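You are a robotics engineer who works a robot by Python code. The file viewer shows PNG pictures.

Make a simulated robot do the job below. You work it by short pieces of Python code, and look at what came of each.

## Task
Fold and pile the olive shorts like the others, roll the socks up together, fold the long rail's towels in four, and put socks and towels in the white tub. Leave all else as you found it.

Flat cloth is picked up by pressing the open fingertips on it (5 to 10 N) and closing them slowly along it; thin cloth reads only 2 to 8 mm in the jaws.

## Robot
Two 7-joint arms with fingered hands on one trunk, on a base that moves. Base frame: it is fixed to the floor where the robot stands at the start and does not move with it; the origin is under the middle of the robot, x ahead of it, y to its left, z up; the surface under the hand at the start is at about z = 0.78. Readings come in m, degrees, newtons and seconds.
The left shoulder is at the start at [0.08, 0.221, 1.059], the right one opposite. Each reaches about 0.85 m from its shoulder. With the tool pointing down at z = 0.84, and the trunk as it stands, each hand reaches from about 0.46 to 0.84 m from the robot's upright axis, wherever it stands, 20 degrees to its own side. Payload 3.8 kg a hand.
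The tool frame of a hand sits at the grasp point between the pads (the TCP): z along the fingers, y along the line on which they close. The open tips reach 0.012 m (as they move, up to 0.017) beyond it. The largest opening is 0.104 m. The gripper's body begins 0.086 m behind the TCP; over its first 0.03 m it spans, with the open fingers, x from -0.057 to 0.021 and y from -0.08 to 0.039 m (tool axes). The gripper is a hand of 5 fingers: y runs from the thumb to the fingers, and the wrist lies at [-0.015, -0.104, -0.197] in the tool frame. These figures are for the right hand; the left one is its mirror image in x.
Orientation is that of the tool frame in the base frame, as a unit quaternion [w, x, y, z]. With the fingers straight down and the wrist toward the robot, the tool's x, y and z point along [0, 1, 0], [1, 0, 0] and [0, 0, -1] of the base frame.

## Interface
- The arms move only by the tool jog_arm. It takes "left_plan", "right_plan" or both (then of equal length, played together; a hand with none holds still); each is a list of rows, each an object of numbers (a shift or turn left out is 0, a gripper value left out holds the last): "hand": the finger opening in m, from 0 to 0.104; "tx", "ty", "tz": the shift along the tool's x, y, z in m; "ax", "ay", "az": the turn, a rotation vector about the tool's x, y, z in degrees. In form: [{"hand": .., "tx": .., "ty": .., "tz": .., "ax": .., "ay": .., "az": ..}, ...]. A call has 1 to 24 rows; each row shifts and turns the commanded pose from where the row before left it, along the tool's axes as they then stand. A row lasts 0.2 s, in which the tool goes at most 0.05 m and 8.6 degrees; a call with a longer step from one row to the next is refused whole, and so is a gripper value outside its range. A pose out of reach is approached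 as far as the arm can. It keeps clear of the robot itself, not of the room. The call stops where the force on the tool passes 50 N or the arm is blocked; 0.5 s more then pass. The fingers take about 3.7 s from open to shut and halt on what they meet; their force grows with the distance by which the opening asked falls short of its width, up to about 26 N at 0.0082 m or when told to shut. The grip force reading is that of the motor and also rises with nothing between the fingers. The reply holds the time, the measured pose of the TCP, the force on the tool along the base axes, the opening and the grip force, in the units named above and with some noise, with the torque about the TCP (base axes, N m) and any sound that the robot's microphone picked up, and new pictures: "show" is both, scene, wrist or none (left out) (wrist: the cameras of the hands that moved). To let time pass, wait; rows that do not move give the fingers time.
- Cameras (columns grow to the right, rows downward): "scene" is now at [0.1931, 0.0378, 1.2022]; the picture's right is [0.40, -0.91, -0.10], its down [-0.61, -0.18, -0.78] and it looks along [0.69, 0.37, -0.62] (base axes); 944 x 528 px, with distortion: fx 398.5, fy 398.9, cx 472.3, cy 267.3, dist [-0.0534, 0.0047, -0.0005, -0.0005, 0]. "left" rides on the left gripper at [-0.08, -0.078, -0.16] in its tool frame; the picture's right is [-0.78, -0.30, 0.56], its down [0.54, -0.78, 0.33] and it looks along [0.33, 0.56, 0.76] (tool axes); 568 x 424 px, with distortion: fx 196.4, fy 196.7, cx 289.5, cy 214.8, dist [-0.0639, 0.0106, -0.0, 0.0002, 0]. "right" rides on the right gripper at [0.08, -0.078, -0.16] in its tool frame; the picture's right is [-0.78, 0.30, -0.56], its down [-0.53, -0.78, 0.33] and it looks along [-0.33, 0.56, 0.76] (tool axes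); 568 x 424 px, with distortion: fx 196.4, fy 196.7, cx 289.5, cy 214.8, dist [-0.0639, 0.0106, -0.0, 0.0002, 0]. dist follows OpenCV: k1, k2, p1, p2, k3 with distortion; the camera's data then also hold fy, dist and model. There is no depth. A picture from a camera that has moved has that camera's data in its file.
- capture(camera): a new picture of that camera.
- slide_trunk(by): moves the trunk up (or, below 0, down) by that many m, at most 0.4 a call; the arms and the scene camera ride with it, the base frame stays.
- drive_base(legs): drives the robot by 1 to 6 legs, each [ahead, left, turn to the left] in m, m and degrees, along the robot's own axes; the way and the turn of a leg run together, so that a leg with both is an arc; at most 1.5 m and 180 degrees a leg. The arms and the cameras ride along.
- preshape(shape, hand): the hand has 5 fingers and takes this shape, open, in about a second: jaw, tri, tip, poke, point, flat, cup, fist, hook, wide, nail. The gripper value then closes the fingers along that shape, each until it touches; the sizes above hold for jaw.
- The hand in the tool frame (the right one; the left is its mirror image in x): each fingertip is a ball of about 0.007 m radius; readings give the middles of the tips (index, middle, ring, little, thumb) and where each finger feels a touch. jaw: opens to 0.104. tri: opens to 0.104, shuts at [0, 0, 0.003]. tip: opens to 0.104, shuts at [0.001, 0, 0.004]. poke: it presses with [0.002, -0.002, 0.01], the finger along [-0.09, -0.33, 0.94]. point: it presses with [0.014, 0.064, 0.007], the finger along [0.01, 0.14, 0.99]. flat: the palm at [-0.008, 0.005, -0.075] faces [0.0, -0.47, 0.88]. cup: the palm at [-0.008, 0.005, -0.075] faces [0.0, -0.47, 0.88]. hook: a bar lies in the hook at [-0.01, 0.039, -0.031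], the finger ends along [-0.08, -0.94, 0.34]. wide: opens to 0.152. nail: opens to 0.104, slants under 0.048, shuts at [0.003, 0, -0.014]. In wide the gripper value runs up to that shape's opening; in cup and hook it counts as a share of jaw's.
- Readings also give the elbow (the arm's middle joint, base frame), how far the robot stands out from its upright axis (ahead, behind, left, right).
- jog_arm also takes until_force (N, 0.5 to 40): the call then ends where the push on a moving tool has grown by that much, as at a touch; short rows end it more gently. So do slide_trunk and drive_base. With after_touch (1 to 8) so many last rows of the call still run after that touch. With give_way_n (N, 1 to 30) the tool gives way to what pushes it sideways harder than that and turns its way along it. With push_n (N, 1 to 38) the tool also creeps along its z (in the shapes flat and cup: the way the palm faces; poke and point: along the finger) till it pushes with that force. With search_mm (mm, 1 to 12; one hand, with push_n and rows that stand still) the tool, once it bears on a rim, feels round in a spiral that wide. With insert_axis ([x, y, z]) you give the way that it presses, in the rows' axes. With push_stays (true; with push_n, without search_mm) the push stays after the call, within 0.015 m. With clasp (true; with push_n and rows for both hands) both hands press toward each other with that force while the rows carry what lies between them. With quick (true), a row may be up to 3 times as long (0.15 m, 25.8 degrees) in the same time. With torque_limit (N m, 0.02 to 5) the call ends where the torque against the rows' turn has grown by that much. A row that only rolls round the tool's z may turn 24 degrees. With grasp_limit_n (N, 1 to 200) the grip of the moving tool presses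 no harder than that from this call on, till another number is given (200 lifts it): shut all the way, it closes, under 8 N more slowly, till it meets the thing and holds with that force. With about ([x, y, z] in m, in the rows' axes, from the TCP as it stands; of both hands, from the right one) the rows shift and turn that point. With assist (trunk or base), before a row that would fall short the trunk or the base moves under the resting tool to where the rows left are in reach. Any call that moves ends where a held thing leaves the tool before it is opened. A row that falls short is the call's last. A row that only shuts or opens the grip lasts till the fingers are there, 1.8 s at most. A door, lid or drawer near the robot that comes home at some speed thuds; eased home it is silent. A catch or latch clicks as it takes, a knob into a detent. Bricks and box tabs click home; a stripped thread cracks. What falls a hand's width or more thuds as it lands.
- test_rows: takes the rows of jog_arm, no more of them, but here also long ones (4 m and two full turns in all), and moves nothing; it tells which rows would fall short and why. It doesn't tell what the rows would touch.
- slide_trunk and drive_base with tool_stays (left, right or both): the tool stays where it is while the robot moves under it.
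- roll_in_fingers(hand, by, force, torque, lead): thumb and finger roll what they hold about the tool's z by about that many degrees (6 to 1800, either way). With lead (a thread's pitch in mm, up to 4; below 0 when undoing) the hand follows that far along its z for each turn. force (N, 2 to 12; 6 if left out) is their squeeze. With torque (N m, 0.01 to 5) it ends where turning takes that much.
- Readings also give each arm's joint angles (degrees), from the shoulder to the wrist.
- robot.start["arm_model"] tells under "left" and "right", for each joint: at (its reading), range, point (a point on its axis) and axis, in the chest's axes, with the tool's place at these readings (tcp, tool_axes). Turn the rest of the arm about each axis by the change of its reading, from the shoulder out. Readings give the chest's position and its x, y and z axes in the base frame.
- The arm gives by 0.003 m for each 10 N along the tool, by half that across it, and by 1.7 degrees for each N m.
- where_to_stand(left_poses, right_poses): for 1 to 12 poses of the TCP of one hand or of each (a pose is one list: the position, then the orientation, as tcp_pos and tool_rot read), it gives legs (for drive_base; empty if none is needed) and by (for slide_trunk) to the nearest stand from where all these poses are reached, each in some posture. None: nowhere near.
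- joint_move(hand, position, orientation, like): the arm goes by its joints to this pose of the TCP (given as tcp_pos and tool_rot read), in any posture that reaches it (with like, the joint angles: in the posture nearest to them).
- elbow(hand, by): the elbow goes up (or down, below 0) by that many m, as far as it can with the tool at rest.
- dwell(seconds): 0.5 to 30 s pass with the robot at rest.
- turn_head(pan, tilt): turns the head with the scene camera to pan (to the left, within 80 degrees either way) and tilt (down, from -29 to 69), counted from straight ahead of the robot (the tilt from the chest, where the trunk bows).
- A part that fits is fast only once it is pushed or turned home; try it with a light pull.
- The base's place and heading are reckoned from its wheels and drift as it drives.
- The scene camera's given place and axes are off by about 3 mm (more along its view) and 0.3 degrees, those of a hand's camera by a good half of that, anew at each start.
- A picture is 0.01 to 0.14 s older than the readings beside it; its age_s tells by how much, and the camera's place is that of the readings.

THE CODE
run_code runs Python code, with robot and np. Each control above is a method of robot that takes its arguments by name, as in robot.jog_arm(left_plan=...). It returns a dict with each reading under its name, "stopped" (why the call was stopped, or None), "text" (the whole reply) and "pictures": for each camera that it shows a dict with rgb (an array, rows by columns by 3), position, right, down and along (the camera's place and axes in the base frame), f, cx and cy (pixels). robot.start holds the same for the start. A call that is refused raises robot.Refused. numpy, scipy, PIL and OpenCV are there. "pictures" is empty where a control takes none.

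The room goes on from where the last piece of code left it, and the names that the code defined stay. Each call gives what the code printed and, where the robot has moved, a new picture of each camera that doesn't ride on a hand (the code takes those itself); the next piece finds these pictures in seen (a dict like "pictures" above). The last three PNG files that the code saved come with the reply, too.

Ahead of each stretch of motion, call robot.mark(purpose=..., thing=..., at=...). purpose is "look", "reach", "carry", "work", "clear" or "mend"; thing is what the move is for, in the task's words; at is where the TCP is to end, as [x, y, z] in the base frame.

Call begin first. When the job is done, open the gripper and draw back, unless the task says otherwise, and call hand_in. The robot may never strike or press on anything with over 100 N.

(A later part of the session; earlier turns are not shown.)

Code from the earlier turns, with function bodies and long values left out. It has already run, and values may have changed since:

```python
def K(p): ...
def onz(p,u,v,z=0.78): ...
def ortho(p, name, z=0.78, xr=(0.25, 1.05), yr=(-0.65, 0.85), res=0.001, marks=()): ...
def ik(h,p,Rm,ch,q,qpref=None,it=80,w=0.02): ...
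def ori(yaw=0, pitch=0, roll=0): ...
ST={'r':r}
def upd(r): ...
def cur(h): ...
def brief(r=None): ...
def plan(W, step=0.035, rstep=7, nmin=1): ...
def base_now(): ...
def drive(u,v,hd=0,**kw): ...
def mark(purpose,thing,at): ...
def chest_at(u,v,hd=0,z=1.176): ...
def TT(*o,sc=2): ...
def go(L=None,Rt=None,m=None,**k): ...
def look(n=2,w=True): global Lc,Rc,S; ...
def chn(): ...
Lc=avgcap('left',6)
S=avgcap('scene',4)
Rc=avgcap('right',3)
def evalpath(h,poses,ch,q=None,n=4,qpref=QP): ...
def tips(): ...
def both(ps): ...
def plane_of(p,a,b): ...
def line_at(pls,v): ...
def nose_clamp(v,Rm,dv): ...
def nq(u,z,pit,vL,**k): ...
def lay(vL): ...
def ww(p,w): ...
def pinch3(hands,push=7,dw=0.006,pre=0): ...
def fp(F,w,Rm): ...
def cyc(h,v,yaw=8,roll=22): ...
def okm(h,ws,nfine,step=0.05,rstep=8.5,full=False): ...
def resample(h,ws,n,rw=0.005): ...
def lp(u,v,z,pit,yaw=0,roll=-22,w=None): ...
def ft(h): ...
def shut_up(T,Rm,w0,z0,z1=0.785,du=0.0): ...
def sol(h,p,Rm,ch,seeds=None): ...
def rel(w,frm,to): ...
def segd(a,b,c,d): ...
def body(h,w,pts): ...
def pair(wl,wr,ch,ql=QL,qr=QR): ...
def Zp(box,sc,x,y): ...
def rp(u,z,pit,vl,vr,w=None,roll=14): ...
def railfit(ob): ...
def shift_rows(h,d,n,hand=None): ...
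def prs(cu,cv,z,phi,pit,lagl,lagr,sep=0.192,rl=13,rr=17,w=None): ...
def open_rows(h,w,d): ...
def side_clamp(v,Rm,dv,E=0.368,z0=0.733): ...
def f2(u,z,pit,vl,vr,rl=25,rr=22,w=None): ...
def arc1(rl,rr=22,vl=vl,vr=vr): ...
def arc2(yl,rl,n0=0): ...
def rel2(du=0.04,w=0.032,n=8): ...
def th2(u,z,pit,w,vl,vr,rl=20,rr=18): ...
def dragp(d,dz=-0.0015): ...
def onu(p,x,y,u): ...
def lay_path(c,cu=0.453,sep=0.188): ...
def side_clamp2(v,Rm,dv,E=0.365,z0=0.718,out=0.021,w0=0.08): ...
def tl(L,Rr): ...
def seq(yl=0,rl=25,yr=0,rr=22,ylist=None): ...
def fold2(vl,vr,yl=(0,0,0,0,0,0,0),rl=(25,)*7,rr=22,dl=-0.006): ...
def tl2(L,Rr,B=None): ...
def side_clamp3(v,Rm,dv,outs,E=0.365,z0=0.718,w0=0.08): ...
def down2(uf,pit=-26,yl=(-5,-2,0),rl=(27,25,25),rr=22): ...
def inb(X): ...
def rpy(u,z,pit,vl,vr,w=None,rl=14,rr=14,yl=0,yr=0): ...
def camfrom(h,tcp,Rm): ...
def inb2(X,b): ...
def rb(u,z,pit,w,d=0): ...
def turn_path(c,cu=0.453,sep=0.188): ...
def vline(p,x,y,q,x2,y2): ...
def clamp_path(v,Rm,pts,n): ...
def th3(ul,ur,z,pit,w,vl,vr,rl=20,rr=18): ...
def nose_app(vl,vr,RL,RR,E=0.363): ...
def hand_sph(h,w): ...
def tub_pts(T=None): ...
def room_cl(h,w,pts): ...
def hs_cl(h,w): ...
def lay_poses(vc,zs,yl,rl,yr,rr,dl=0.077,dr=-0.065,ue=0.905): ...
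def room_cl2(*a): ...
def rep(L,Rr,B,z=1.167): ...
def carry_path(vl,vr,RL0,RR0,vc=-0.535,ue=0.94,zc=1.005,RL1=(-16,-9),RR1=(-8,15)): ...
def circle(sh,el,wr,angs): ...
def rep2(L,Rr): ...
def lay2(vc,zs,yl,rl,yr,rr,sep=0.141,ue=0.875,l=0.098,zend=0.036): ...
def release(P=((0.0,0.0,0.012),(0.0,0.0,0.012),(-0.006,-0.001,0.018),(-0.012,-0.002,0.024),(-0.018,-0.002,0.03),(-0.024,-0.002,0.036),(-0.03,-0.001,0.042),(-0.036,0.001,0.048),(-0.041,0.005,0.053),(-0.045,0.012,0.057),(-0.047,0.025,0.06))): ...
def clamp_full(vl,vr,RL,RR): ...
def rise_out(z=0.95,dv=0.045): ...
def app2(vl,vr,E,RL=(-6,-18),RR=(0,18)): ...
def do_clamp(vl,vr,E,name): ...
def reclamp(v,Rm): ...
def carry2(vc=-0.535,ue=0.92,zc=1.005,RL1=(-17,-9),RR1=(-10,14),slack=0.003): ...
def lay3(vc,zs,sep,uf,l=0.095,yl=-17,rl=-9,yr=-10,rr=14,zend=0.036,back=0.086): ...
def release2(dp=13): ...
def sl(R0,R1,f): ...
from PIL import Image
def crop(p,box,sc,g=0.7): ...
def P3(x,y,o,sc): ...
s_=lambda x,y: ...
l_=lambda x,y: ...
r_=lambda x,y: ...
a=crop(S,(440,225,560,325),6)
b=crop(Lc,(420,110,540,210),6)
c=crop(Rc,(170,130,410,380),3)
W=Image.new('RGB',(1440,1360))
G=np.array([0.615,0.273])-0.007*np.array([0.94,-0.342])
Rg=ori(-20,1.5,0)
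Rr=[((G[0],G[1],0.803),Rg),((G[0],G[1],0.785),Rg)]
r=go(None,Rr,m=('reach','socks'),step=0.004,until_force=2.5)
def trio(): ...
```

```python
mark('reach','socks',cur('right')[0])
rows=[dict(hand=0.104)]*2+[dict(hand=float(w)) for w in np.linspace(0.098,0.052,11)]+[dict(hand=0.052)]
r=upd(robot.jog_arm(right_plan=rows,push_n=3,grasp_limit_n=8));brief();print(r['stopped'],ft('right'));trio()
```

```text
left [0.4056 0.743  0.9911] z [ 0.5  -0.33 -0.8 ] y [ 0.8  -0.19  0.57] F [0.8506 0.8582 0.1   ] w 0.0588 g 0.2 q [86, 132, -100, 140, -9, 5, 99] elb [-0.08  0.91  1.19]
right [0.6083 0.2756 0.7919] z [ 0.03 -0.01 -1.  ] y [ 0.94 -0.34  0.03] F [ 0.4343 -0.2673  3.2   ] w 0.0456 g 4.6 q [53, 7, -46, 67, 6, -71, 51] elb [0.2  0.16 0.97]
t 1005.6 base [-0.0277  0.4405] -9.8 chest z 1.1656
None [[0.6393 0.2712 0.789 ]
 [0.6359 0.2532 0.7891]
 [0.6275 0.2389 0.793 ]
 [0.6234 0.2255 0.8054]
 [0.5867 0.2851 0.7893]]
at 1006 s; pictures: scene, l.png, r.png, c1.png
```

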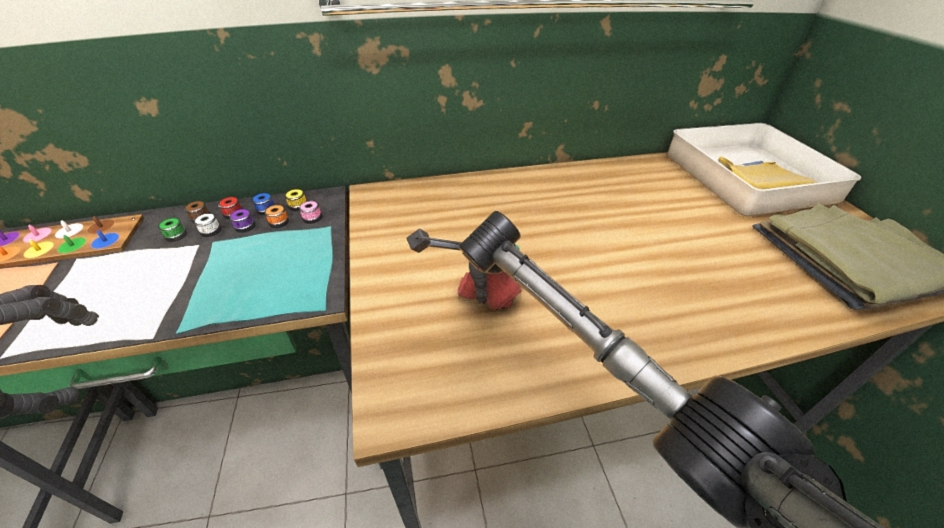

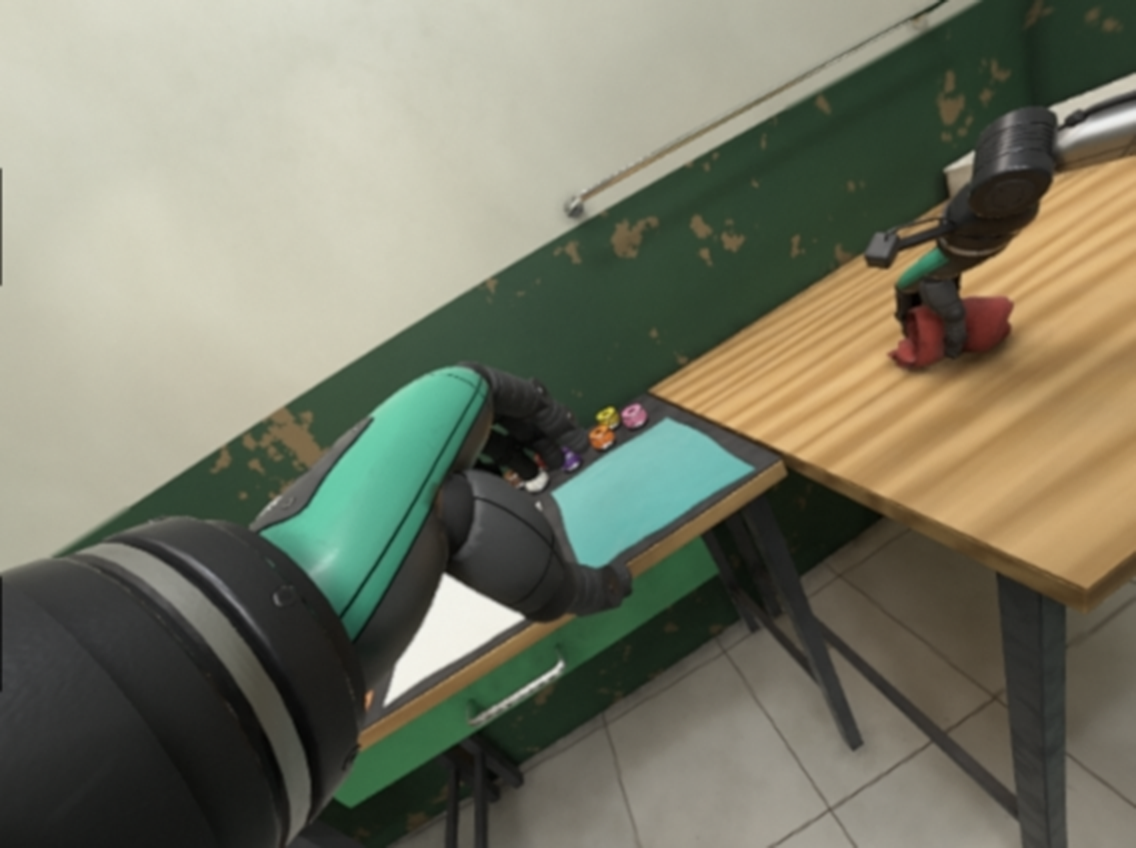

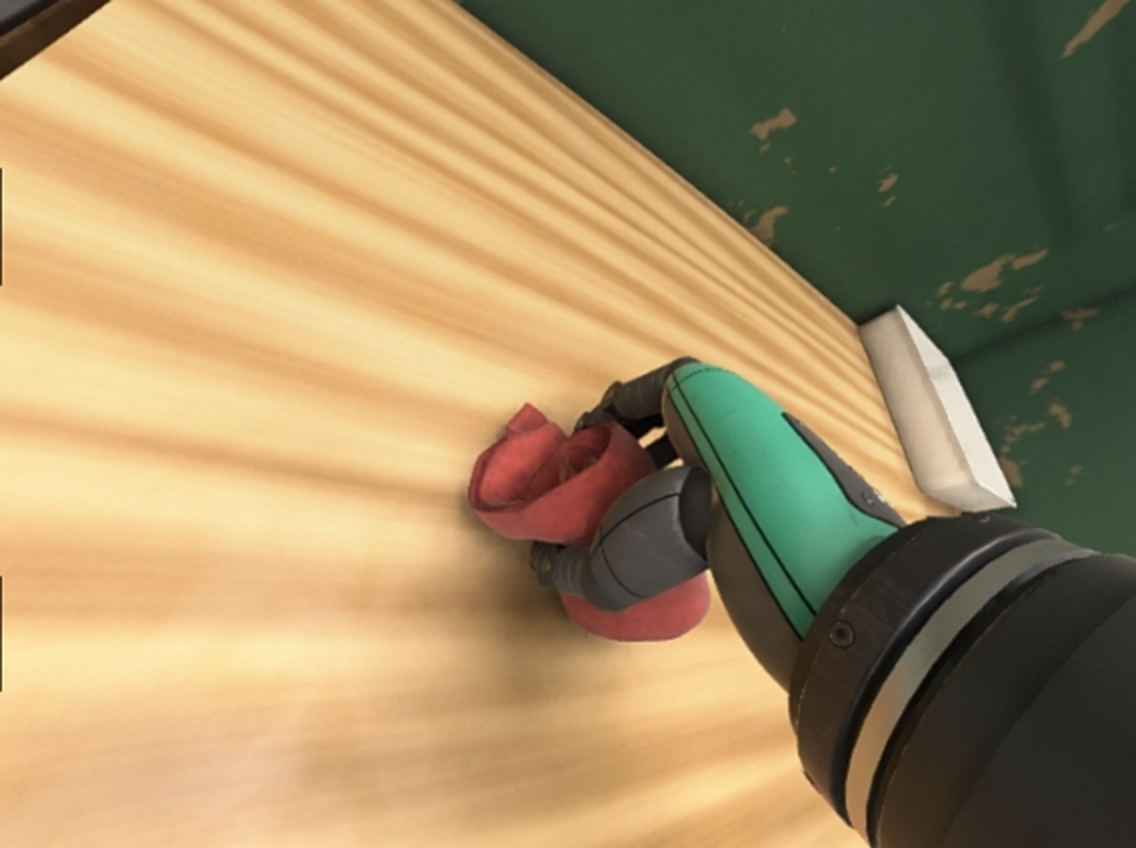

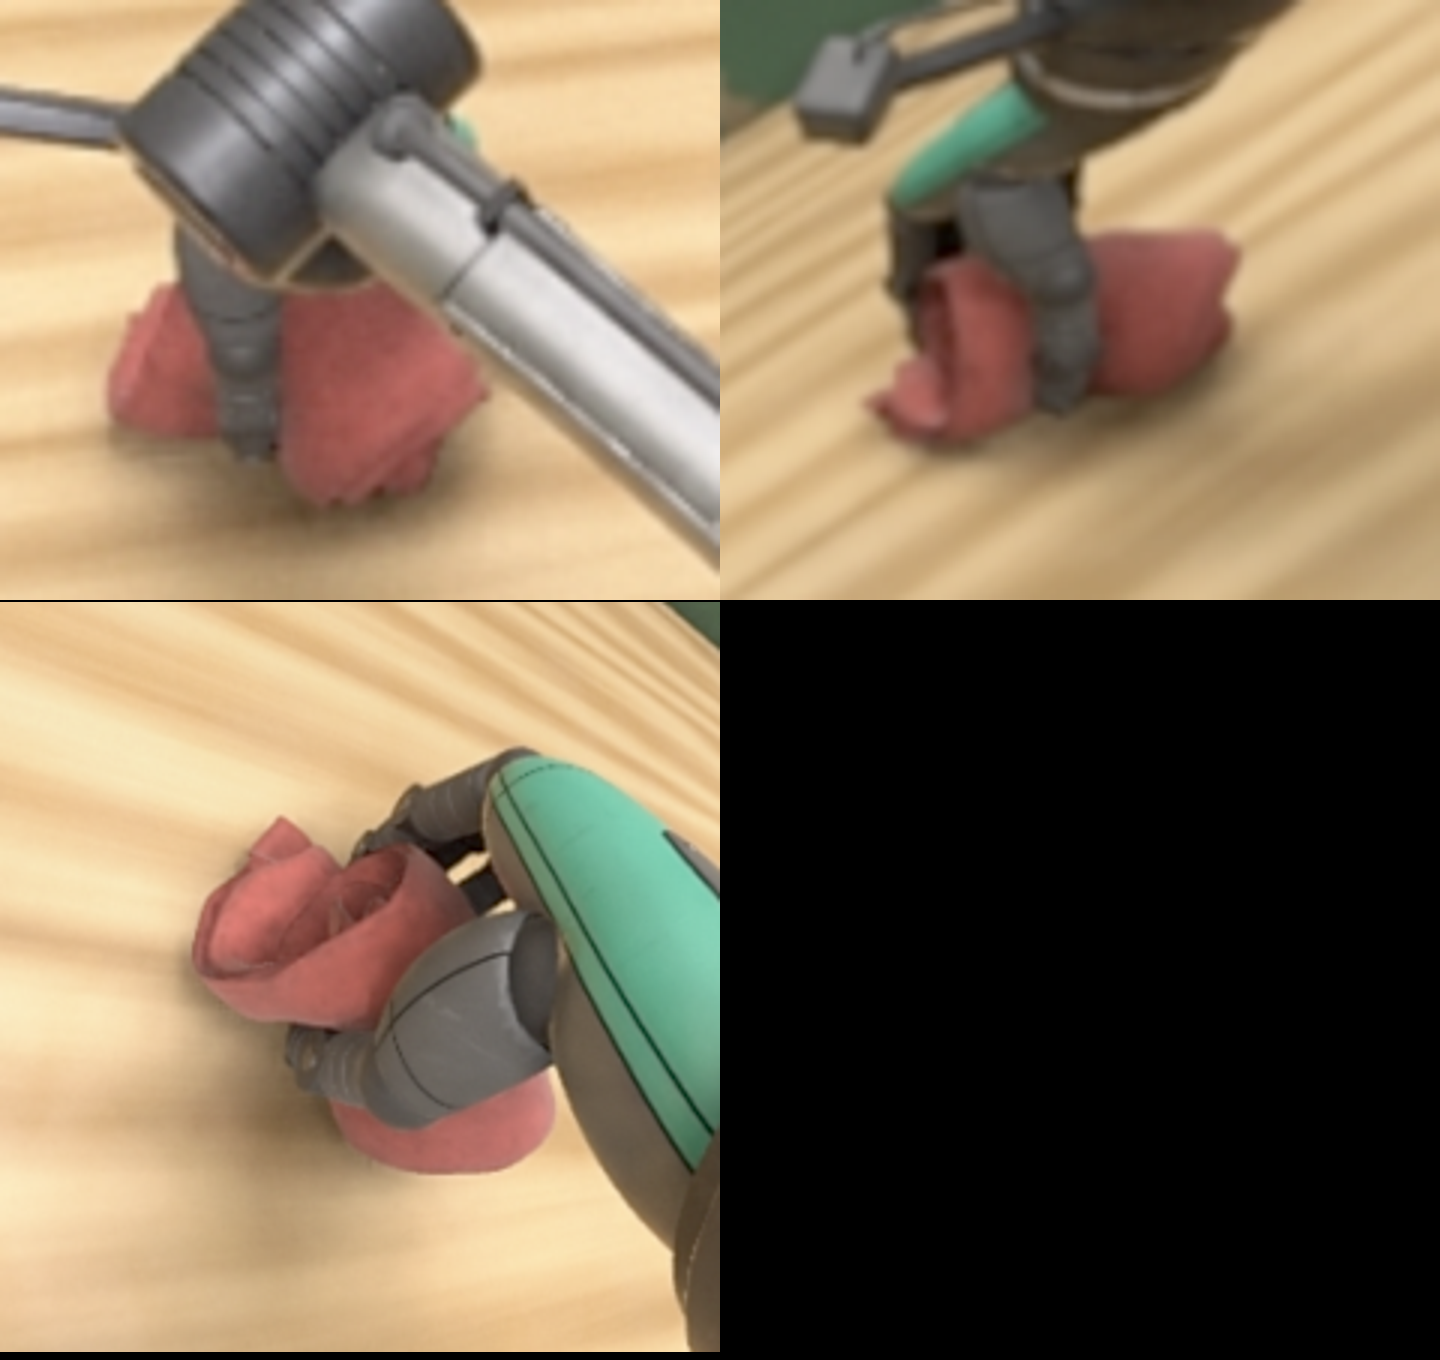

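```python
p,Rm=cur('right')
mark('carry','socks',(p[0],p[1],0.84))
rows=[dict(hand=float(w)) for w in(0.047,0.042,0.038,0.038)]
r=upd(robot.jog_arm(right_plan=rows,push_n=2.5,grasp_limit_n=8));brief()
p,Rm=cur('right')
r=go(None,[(p+np.array([0,0,0.012]),Rm),(p+np.array([0,0,0.05]),Rm)],step=0.008);print(r['stopped'],ft('right'));trio()
```

```text
left [0.4055 0.7429 0.9911] z [ 0.49 -0.33 -0.8 ] y [ 0.8  -0.19  0.57] F [0.7221 0.7991 0.    ] w 0.0588 g 0.1 q [86, 132, -100, 140, -9, 5, 99] elb [-0.08  0.91  1.19]
right [0.6084 0.2756 0.7919] z [ 0.03 -0.01 -1.  ] y [ 0.94 -0.34  0.03] F [ 0.212  -0.2917  3.    ] w 0.0353 g 1.8 q [53, 7, -46, 66, 6, -71, 51] elb [0.2  0.16 0.97]
t 1008.4 base [-0.0277  0.4405] -9.8 chest z 1.1656
left [0.4058 0.743  0.991 ] z [ 0.49 -0.33 -0.8 ] y [ 0.8  -0.19  0.57] F [0.7568 0.8929 0.2   ] w 0.0588 g 0.1 q [86, 132, -100, 140, -9, 5, 99] elb [-0.08  0.91  1.19]
right [0.6083 0.276  0.8416] z [ 0.03 -0.01 -1.  ] y [ 0.94 -0.34  0.03] F [-0.1529  0.1632 -0.4   ] w 0.0252 g 0.1 q [55, 8, -44, 72, 8, -78, 49] elb [0.21 0.16 0.98]
t 1010.3 base [-0.0277  0.4405] -9.8 chest z 1.1656
None [[0.6304 0.2742 0.8387]
 [0.6262 0.2574 0.8387]
 [0.6143 0.2443 0.8407]
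 [0.6098 0.2298 0.8545]
 [0.5887 0.2828 0.8363]]
at 1011 s; pictures: scene, l.png, r.png, c1.png
```

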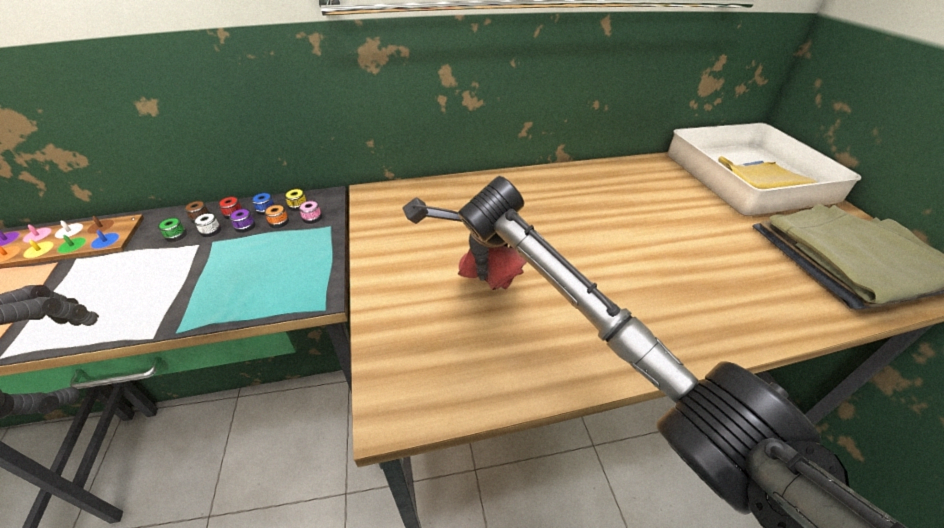

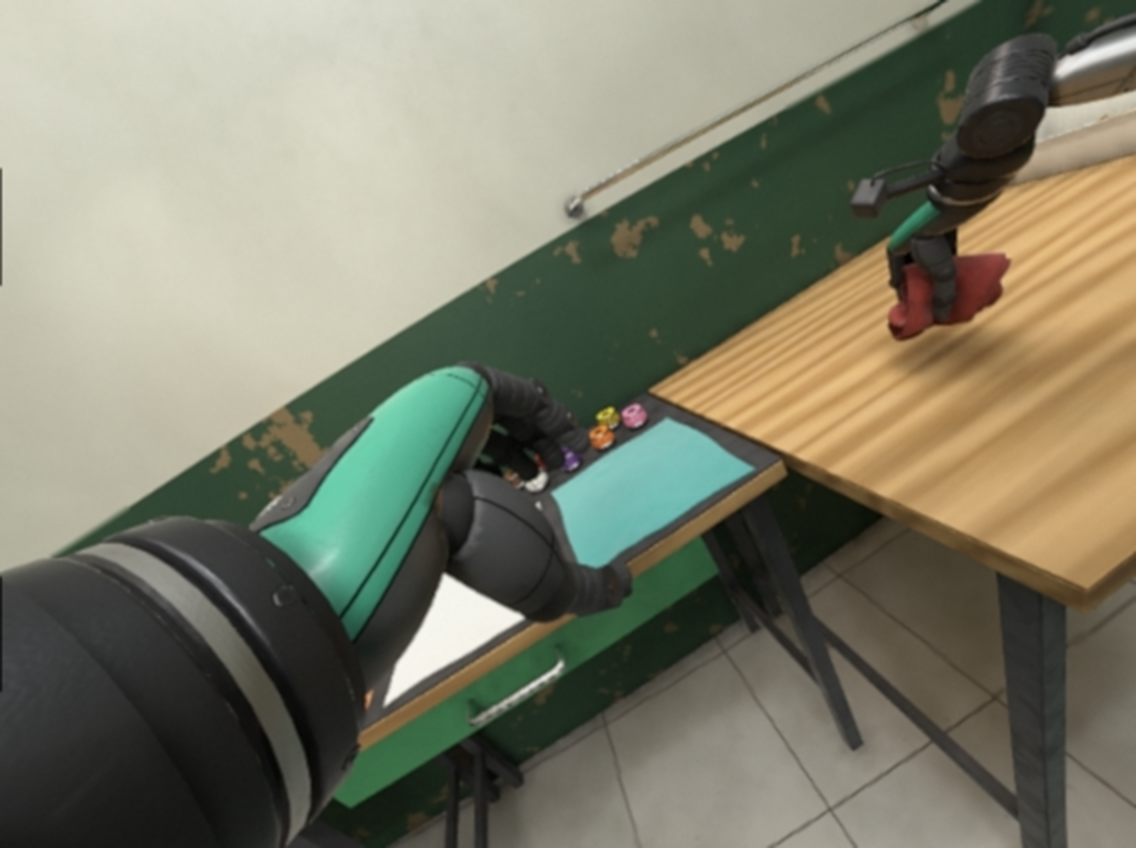

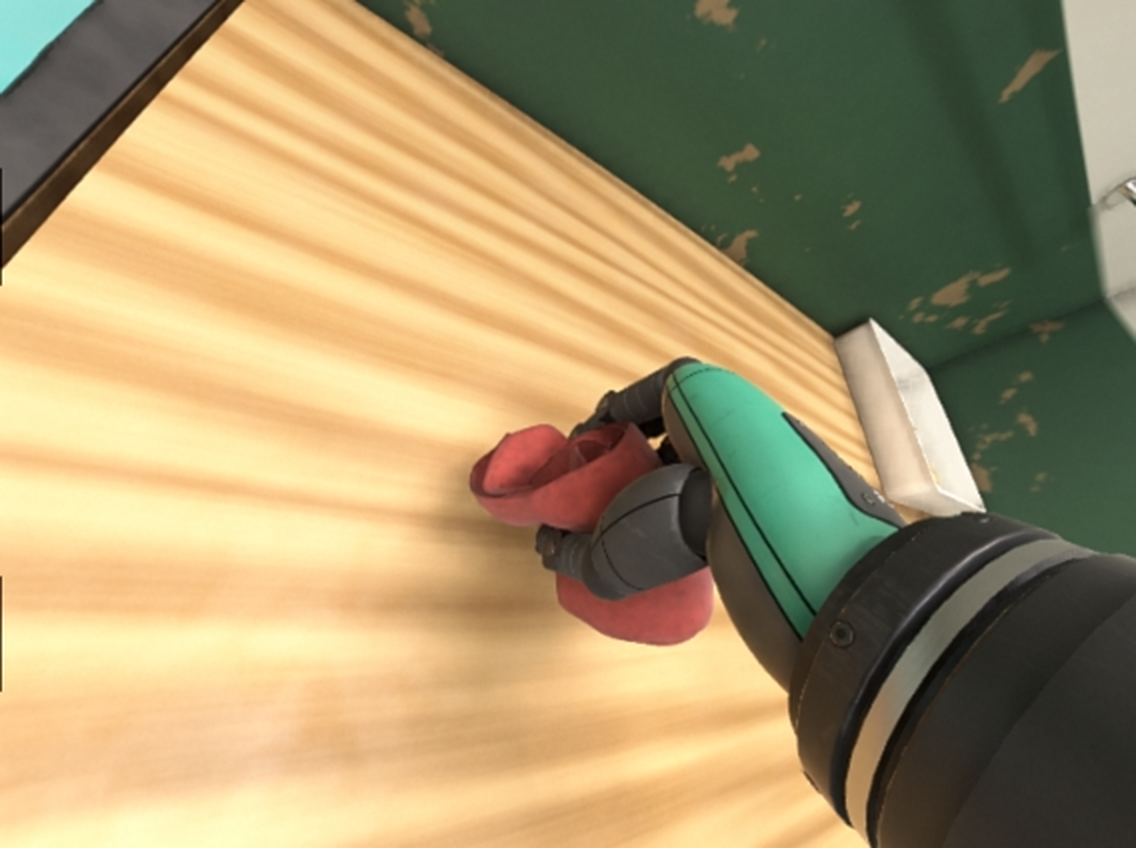

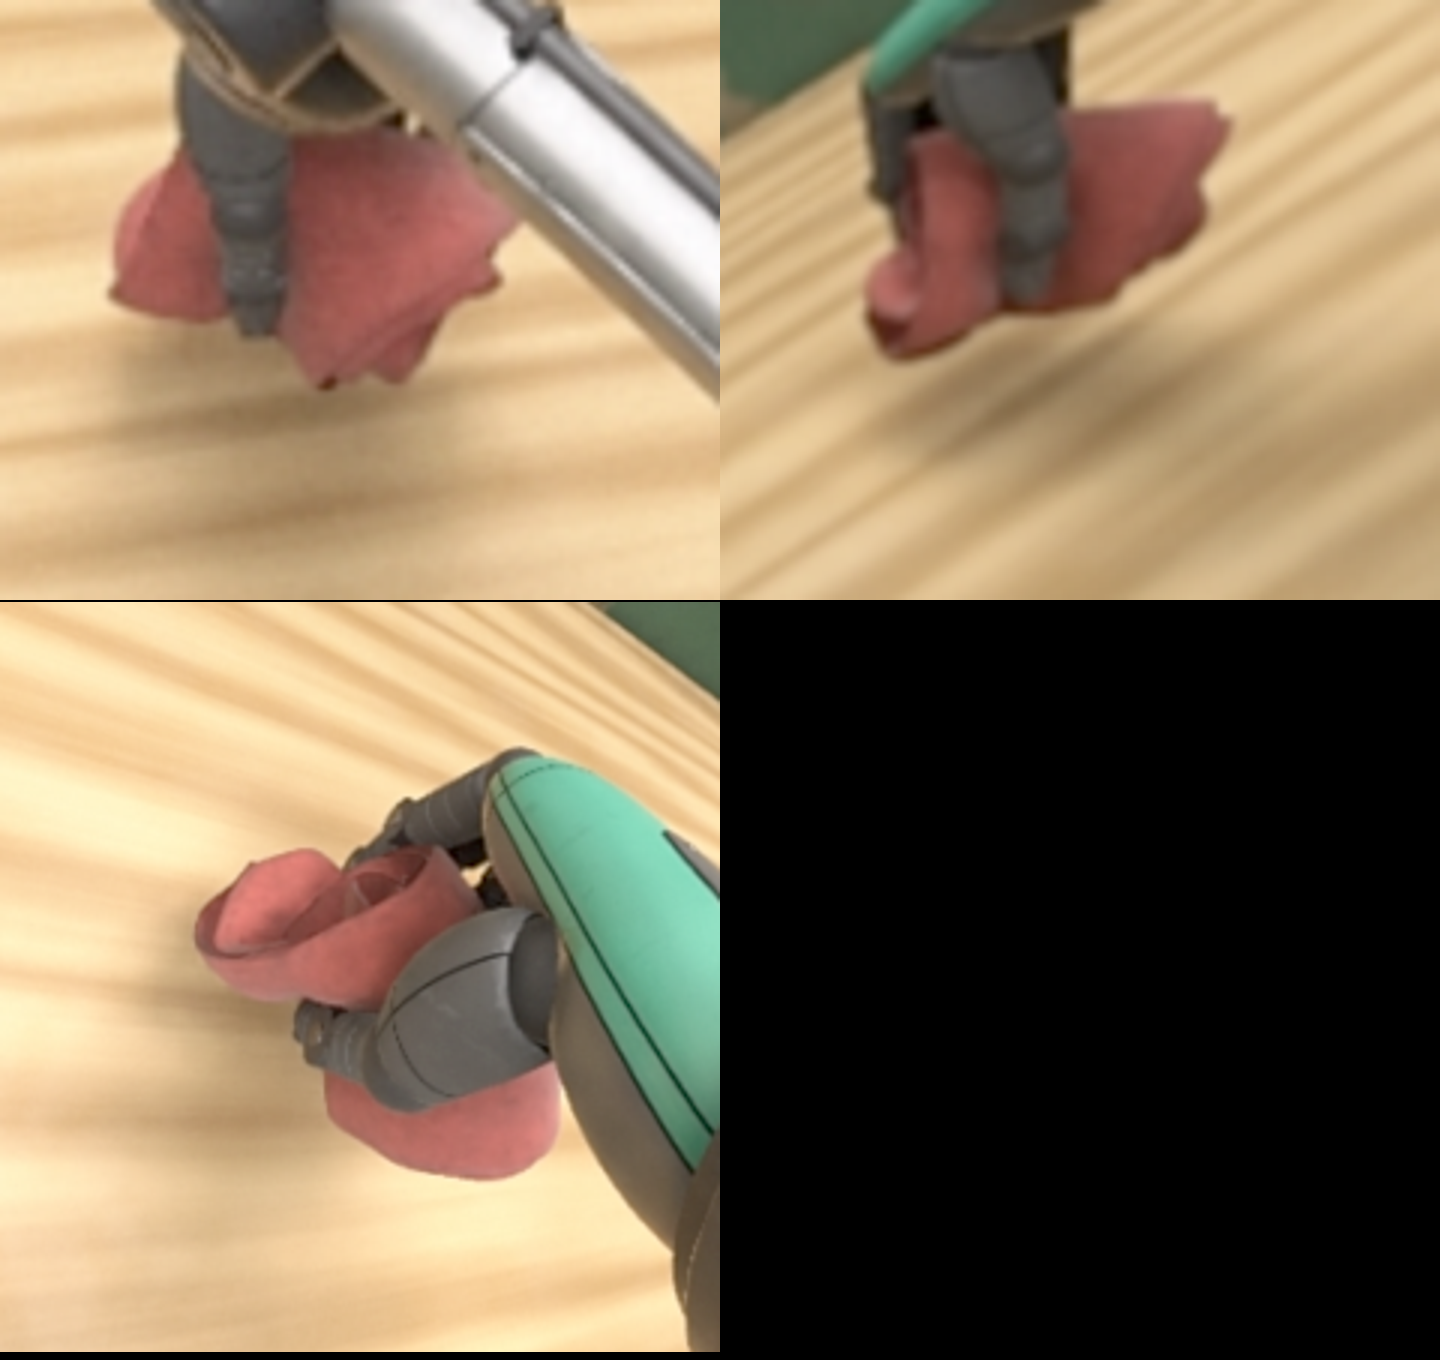

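```python
q0=np.array(ST['r']['right_joint angles'],float)
def sock_path(v=-0.50,yaw=3):
    return [((0.975,v,0.96),ori(yaw,8,0)),((0.993,v,0.88),ori(yaw,5,0),0.028),((0.995,v,0.82),ori(yaw,3,0),0.028),((0.982,v,0.798),ori(yaw,2,0),0.028),((0.982,v,0.798),ori(yaw,2,0),0.055),((0.969,v,0.825),ori(yaw,2,0),0.085)]
for B in[(0.195,-0.22,20),(0.195,-0.24,18),(0.19,-0.23,24)]:
    W=sock_path();ch=chest_at(*B,1.1656);q=q0;print(B)
    s=rel(W[0],B,base_now());x=evalpath('right',[s],chn(),q=q0,qpref=q0,n=10);print(x);q=np.array(x[4][-1],float);qp=q.copy()
    for w in W:
        q,e,er,pts=ik('right',np.array(w[0]),w[1],ch,q,qpref=qp,it=45)
        print('  ',round(e,4),np.round(q).astype(int),round(np.linalg.norm(pts[5]-pts[1]),3),room_cl2('right',w,pts),np.round(pts[3],2))
    b=base_now();t=robot.test_rows(right_plan=plan({'right':[rel(w,B,b) for w in W]},step=5,rstep=500)['right']);print(t['text'][:400])
```

```text
(0.195, -0.22, 20)
(np.float64(0.0), 36, -66, np.float64(-0.03), [[50, 51, -13, 71, 42, -66, 10]])
   0.0 [ 51  51 -13  71  42 -66  10] 0.54 (0.108, 0.036, 0.132) [ 0.53 -0.57  1.04]
   0.0 [ 53  45 -17  56  40 -58   5] 0.574 (0.027, 0.009, 0.121) [ 0.55 -0.54  1.03]
   0.0 [ 54  41 -18  46  40 -52   0] 0.594 (-0.005, 0.005, 0.114) [ 0.55 -0.52  1.02]
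   0.0 [ 50  41 -17  48  41 -51   2] 0.59 (0.002, 0.017, 0.103) [ 0.54 -0.53  1.01]
   0.0 [ 50  41 -17  48  41 -51   2] 0.59 (-0.007, 0.011, 0.103) [ 0.54 -0.53  1.01]
   0.0 [ 46  45 -16  58  41 -56   6] 0.571 (-0.001, 0.016, 0.102) [ 0.53 -0.55  1.01]
every row is in reach
right fingertips at the last pose, as now bent (base frame): [[0.561, 0.003, 0.82], [0.56, -0.014, 0.82], [0.552, -0.03, 0.823], [0.552, -0.045, 0.836], [0.522, 0.003, 0.82]]
(0.195, -0.24, 18)
(np.float64(0.0), 36, -67, np.float64(-0.02), [[54, 46, -17, 70, 39, -67, 11]])
   0.0 [ 54  46 -17  70  39 -67  11] 0.542 (0.108, 0.036, 0.13) [ 0.54 -0.58  1.04]
   0.0 [ 56  41 -20  55  38 -58   6] 0.577 (0.027, 0.009, 0.121) [ 0.55 -0.55  1.03]
   0.0 [ 57  37 -21  44  38 -52   2] 0.597 (-0.005, 0.005, 0.115) [ 0.55 -0.53  1.03]
   0.0 [ 53  37 -21  47  38 -51   4] 0.593 (0.002, 0.017, 0.104) [ 0.54 -0.54  1.01]
   0.0 [ 53  37 -21  47  38 -51   4] 0.593 (-0.007, 0.011, 0.104) [ 0.54 -0.54  1.01]
   0.0 [ 49  41 -19  57  38 -56   8] 0.573 (-0.001, 0.016, 0.101) [ 0.53 -0.56  1.01]
every row is in reach
right fingertips at the last pose, as now bent (base frame): [[0.577, 0.049, 0.82], [0.577, 0.032, 0.82], [0.569, 0.016, 0.823], [0.57, 0.001, 0.836], [0.538, 0.047, 0.82]]
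(0.19, -0.23, 24)
(np.float64(0.0), 35, -66, np.float64(-0.04), [[44, 55, -8, 74, 43, -66, 12]])
   0.0 [ 44  55  -8  74  43 -66  12] 0.532 (0.108, 0.036, 0.132) [ 0.54 -0.58  1.04]
   0.0 [ 47  49 -12  60  41 -59   7] 0.567 (0.027, 0.009, 0.118) [ 0.55 -0.55  1.03]
   0.0 [ 48  45 -14  50  41 -53   3] 0.586 (-0.005, 0.005, 0.108) [ 0.55 -0.53  1.02]
   0.0 [ 44  45 -13  52  41 -52   4] 0.583 (0.002, 0.017, 0.099) [ 0.54 -0.54  1.01]
   0.0 [ 44  45 -13  52  41 -52   4] 0.583 (-0.007, 0.011, 0.099) [ 0.54 -0.54  1.01]
   0.0 [ 40  49 -11  62  42 -56   8] 0.563 (-0.001, 0.016, 0.1) [ 0.53 -0.56  1.01]
every row is in reach
right fingertips at the last pose, as now bent (base frame): [[0.539, -0.039, 0.82], [0.536, -0.056, 0.82], [0.527, -0.071, 0.822], [0.526, -0.086, 0.835], [0.499, -0.037, 0.819]]
at 1011 s; pictures: scene
```

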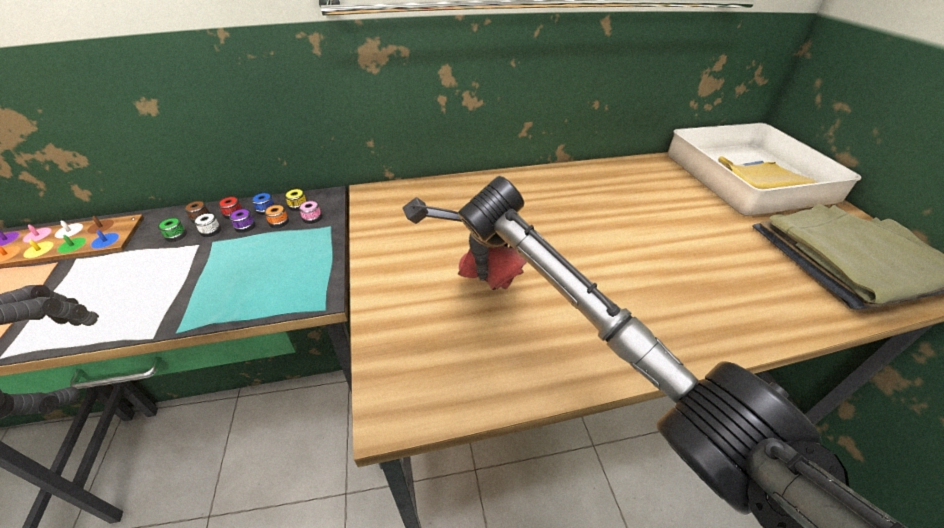

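```python
BK=(0.19,-0.225,20)
p,Rm=cur('right');e=rel(((0.955,-0.50,0.96),ori(3,8,0)),BK,base_now());print(e[0])
Rr=[(p+np.array([0,-0.004,0.025]),Rm,0.03),(p+(e[0]-p)*np.array([0.08,0.08,0])+np.array([0,0,0.075]),sl(Rm,e[1],0.1),0.03),(p+(e[0]-p)*np.array([0.3,0.3,0])+np.array([0,0,0.11]),sl(Rm,e[1],0.3),0.03),e+(0.03,)]
r=go(None,Rr,m=('carry','socks',(0.975,-0.5,0.806)),step=0.028);print(r['stopped'])
look(2)
if not r['stopped']:
    im=np.asarray(Rc['rgb'],float)[215:260,235:290];red=((im[...,0]>1.35*im[...,1])&(im[...,1]<130)).mean();print('red share',red)
    if red>0.2:
        r=drive(*BK);print(r['stopped']);brief();look(4)
```

```text
[ 0.4995 -0.1784  0.96  ]
left [0.4058 0.743  0.991 ] z [ 0.49 -0.33 -0.8 ] y [ 0.8  -0.19  0.57] F [0.8159 0.7644 0.1   ] w 0.0588 g 0.1 q [86, 132, -100, 140, -9, 5, 99] elb [-0.08  0.91  1.19]
right [ 0.501  -0.1793  0.9584] z [ 0.12 -0.06 -0.99] y [ 0.89 -0.44  0.14] F [-0.0591  0.1285 -0.3   ] w 0.0241 g 0.7 q [46, 51, -9, 75, 41, -68, 11] elb [ 0.09 -0.03  1.03]
t 1015.6 base [-0.0277  0.4405] -9.8 chest z 1.1654
None
red share 0.8618181818181818
STOPPED: stopped in leg 1: the robot was blocked (the scanner: something stands in the base's way); the commanded pose is now the measured one
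stopped in leg 1: the robot was blocked (the scanner: something stands in the base's way); the commanded pose is now the measured one
left [0.4086 0.2771 0.9908] z [ 0.59 -0.05 -0.8 ] y [0.79 0.23 0.57] F [0.3225 1.1602 0.    ] w 0.0588 g 0.0 q [86, 132, -100, 140, -9, 5, 99] elb [-0.09  0.19  1.19]
right [ 0.9423 -0.482   0.9579] z [ 0.13  0.01 -0.99] y [0.99 0.05 0.13] F [-0.0835  0.3508 -0.5   ] w 0.023 g 0.8 q [46, 51, -9, 75, 41, -68, 11] elb [ 0.51 -0.55  1.03]
t 1038.3 base [ 0.177  -0.1985] 19.6 chest z 1.1653
at 1038 s; pictures: scene, s.png, l.png, r.png
```

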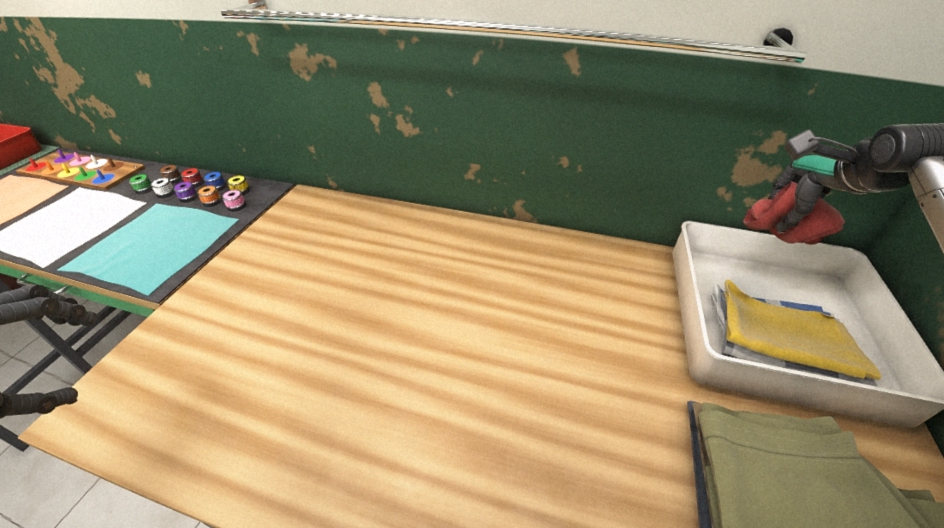

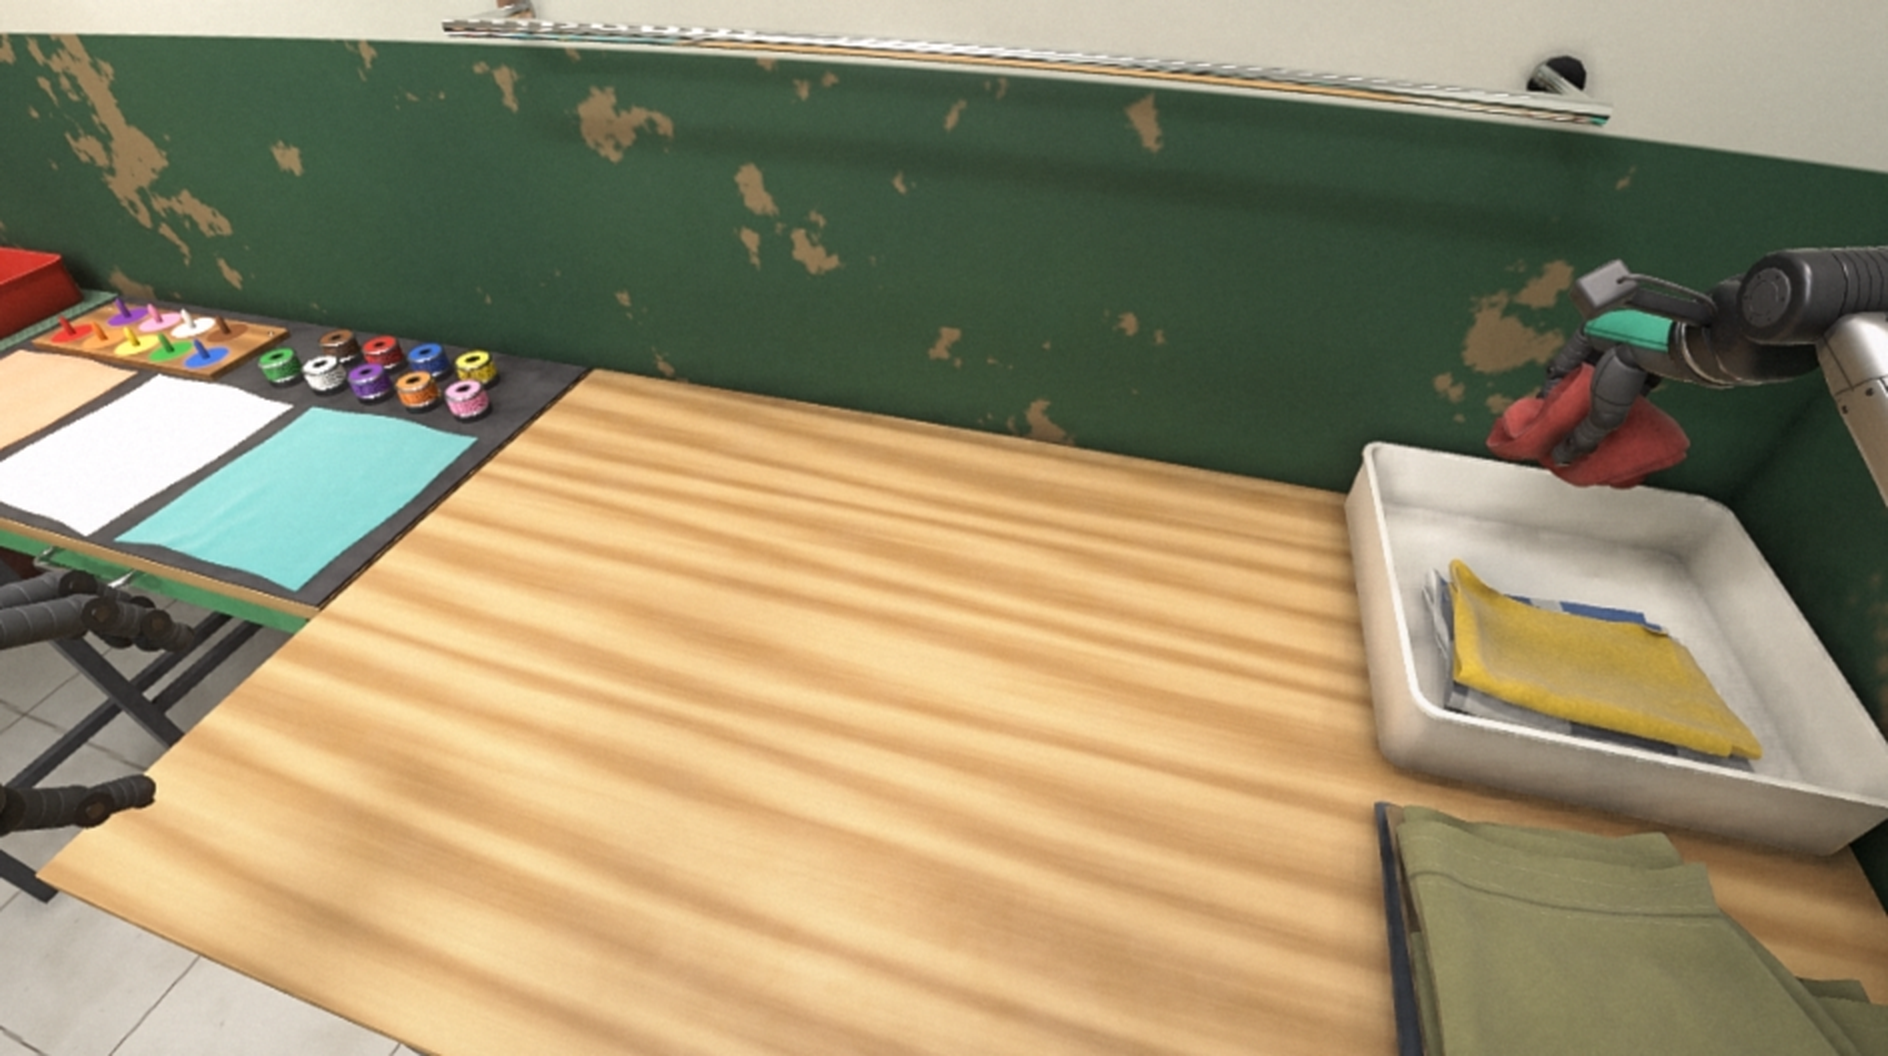

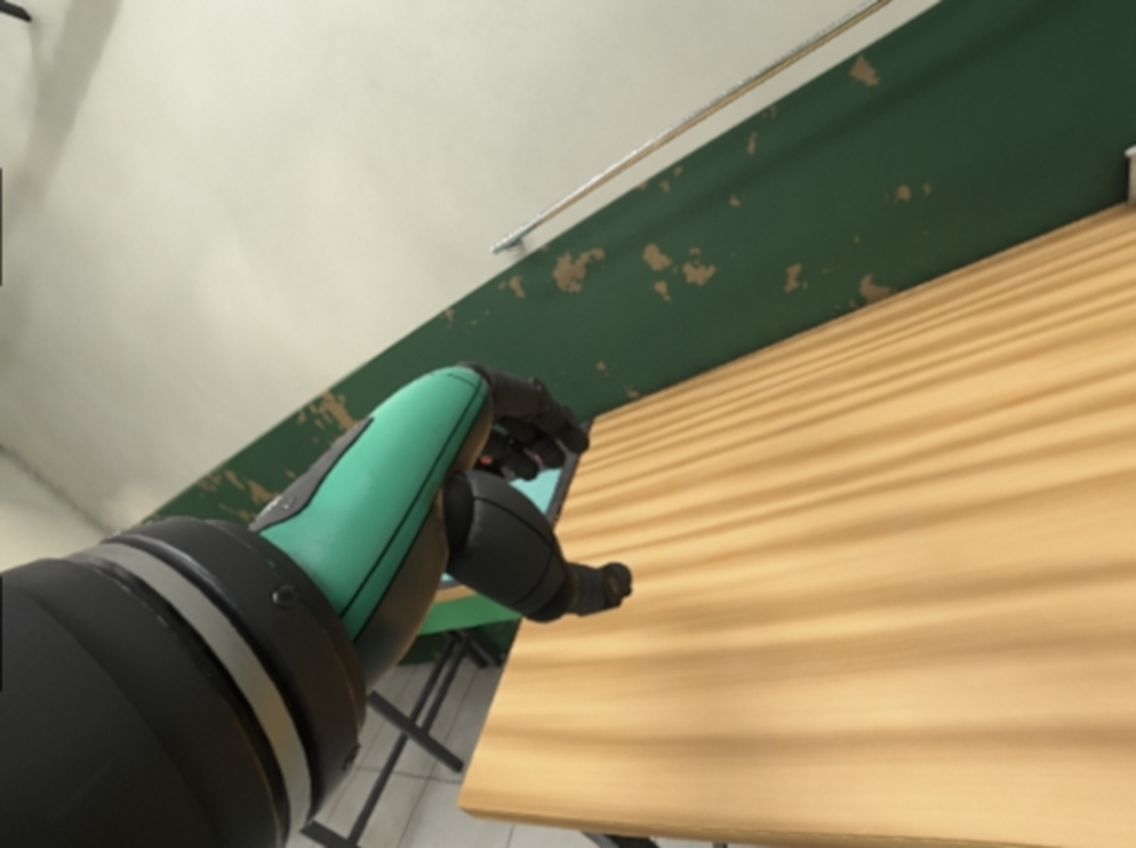

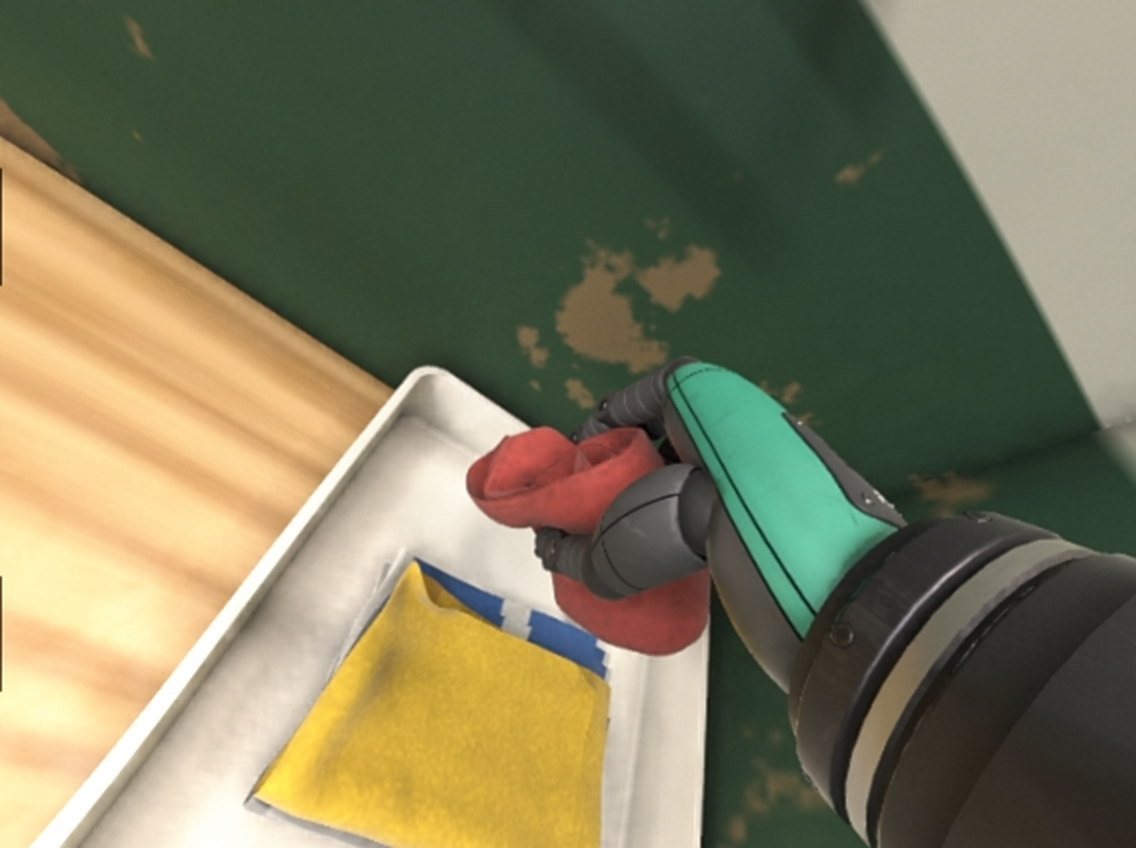

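```python
print('far-left rim corner');TT((S,1372,444),(Rc,424,367))
print('blue stripe');TT((S,1532,598),(Rc,505,601));TT((S,1560,602),(Rc,532,610))
print('yellow corner');TT((S,1457,560),(Rc,414,561))
print('rim far',onz(S,1450/2,452/2,0.857),onz(S,1660/2,489/2,0.857),onz(Rc,500/2,408/2,0.857),'left',onz(Rc,300/2,513/2,0.857),onz(S,1390/2,600/2,0.857))
ortho(S,'o1.png',0.79,(0.7,1.1),(-0.75,-0.35),0.0005)
def chk(W):
    q=np.array(ST['r']['right_joint angles'],float);qp=q.copy()
    for w in W:
        q,e,er,pts=ik('right',np.array(w[0]),w[1],chn(),q,qpref=qp,it=45)
        print('  ',np.round(w[0],3),round(e,4),np.round(q).astype(int),round(np.linalg.norm(pts[5]-pts[1]),3),room_cl2('right',w,pts),np.round(pts[3],2))
    print(robot.test_rows(right_plan=plan({'right':W},step=5,rstep=500)['right'])['text'].split('\n')[0])
v=-0.515
W=[((0.975,v,0.90),ori(3,7,0),0.03),((0.985,v,0.84),ori(3,6,0),0.03),((0.984,v,0.818),ori(3,5,0),0.03),((0.975,v,0.803),ori(3,4,0),0.03),((0.975,v,0.805),ori(3,4,0),0.055),((0.966,v,0.83),ori(3,4,0),0.085)]
chk(W)
```

```text
far-left rim corner
   [ 1.0413 -0.3781  0.8536] [[0.2, 0.3], [-0.1, -0.3]]
blue stripe
   [ 0.9403 -0.5369  0.7846] [[1.2, 0.3], [-0.8, -0.7]]
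   [ 0.9445 -0.5637  0.7831] [[1.5, 0.2], [-1.1, -0.8]]
yellow corner
   [ 0.9225 -0.4494  0.8254] [[0.3, 0.2], [-0.2, -0.3]]
rim far [ 1.0465 -0.4502  0.857 ] [ 1.0468 -0.6409  0.857 ] [ 1.0485 -0.4439  0.857 ] left [ 0.9064 -0.3785  0.857 ] [ 0.8172 -0.3688  0.857 ]
   [ 0.975 -0.515  0.9  ] 0.0 [ 52  46 -11  56  42 -58  -1] 0.575 (0.053, 0.029, 0.124) [ 0.52 -0.53  1.03]
   [ 0.985 -0.515  0.84 ] 0.0 [ 55  42 -13  43  42 -50  -7] 0.598 (0.008, 0.018, 0.121) [ 0.53 -0.51  1.03]
   [ 0.984 -0.515  0.818] 0.0 [ 56  40 -13  39  42 -48  -9] 0.605 (0.005, 0.018, 0.121) [ 0.54 -0.5   1.03]
   [ 0.975 -0.515  0.803] 0.0 [ 53  40 -13  40  42 -48  -8] 0.603 (0.009, 0.026, 0.113) [ 0.53 -0.5   1.02]
   [ 0.975 -0.515  0.805] 0.0 [ 53  40 -13  40  42 -48  -8] 0.602 (0.002, 0.02, 0.113) [ 0.53 -0.5   1.02]
   [ 0.966 -0.515  0.83 ] 0.0 [ 49  43 -12  50  42 -53  -3] 0.588 (0.004, 0.02, 0.109) [ 0.52 -0.52  1.02]
every row is in reach
at 1038 s; pictures: scene, o1.png
```

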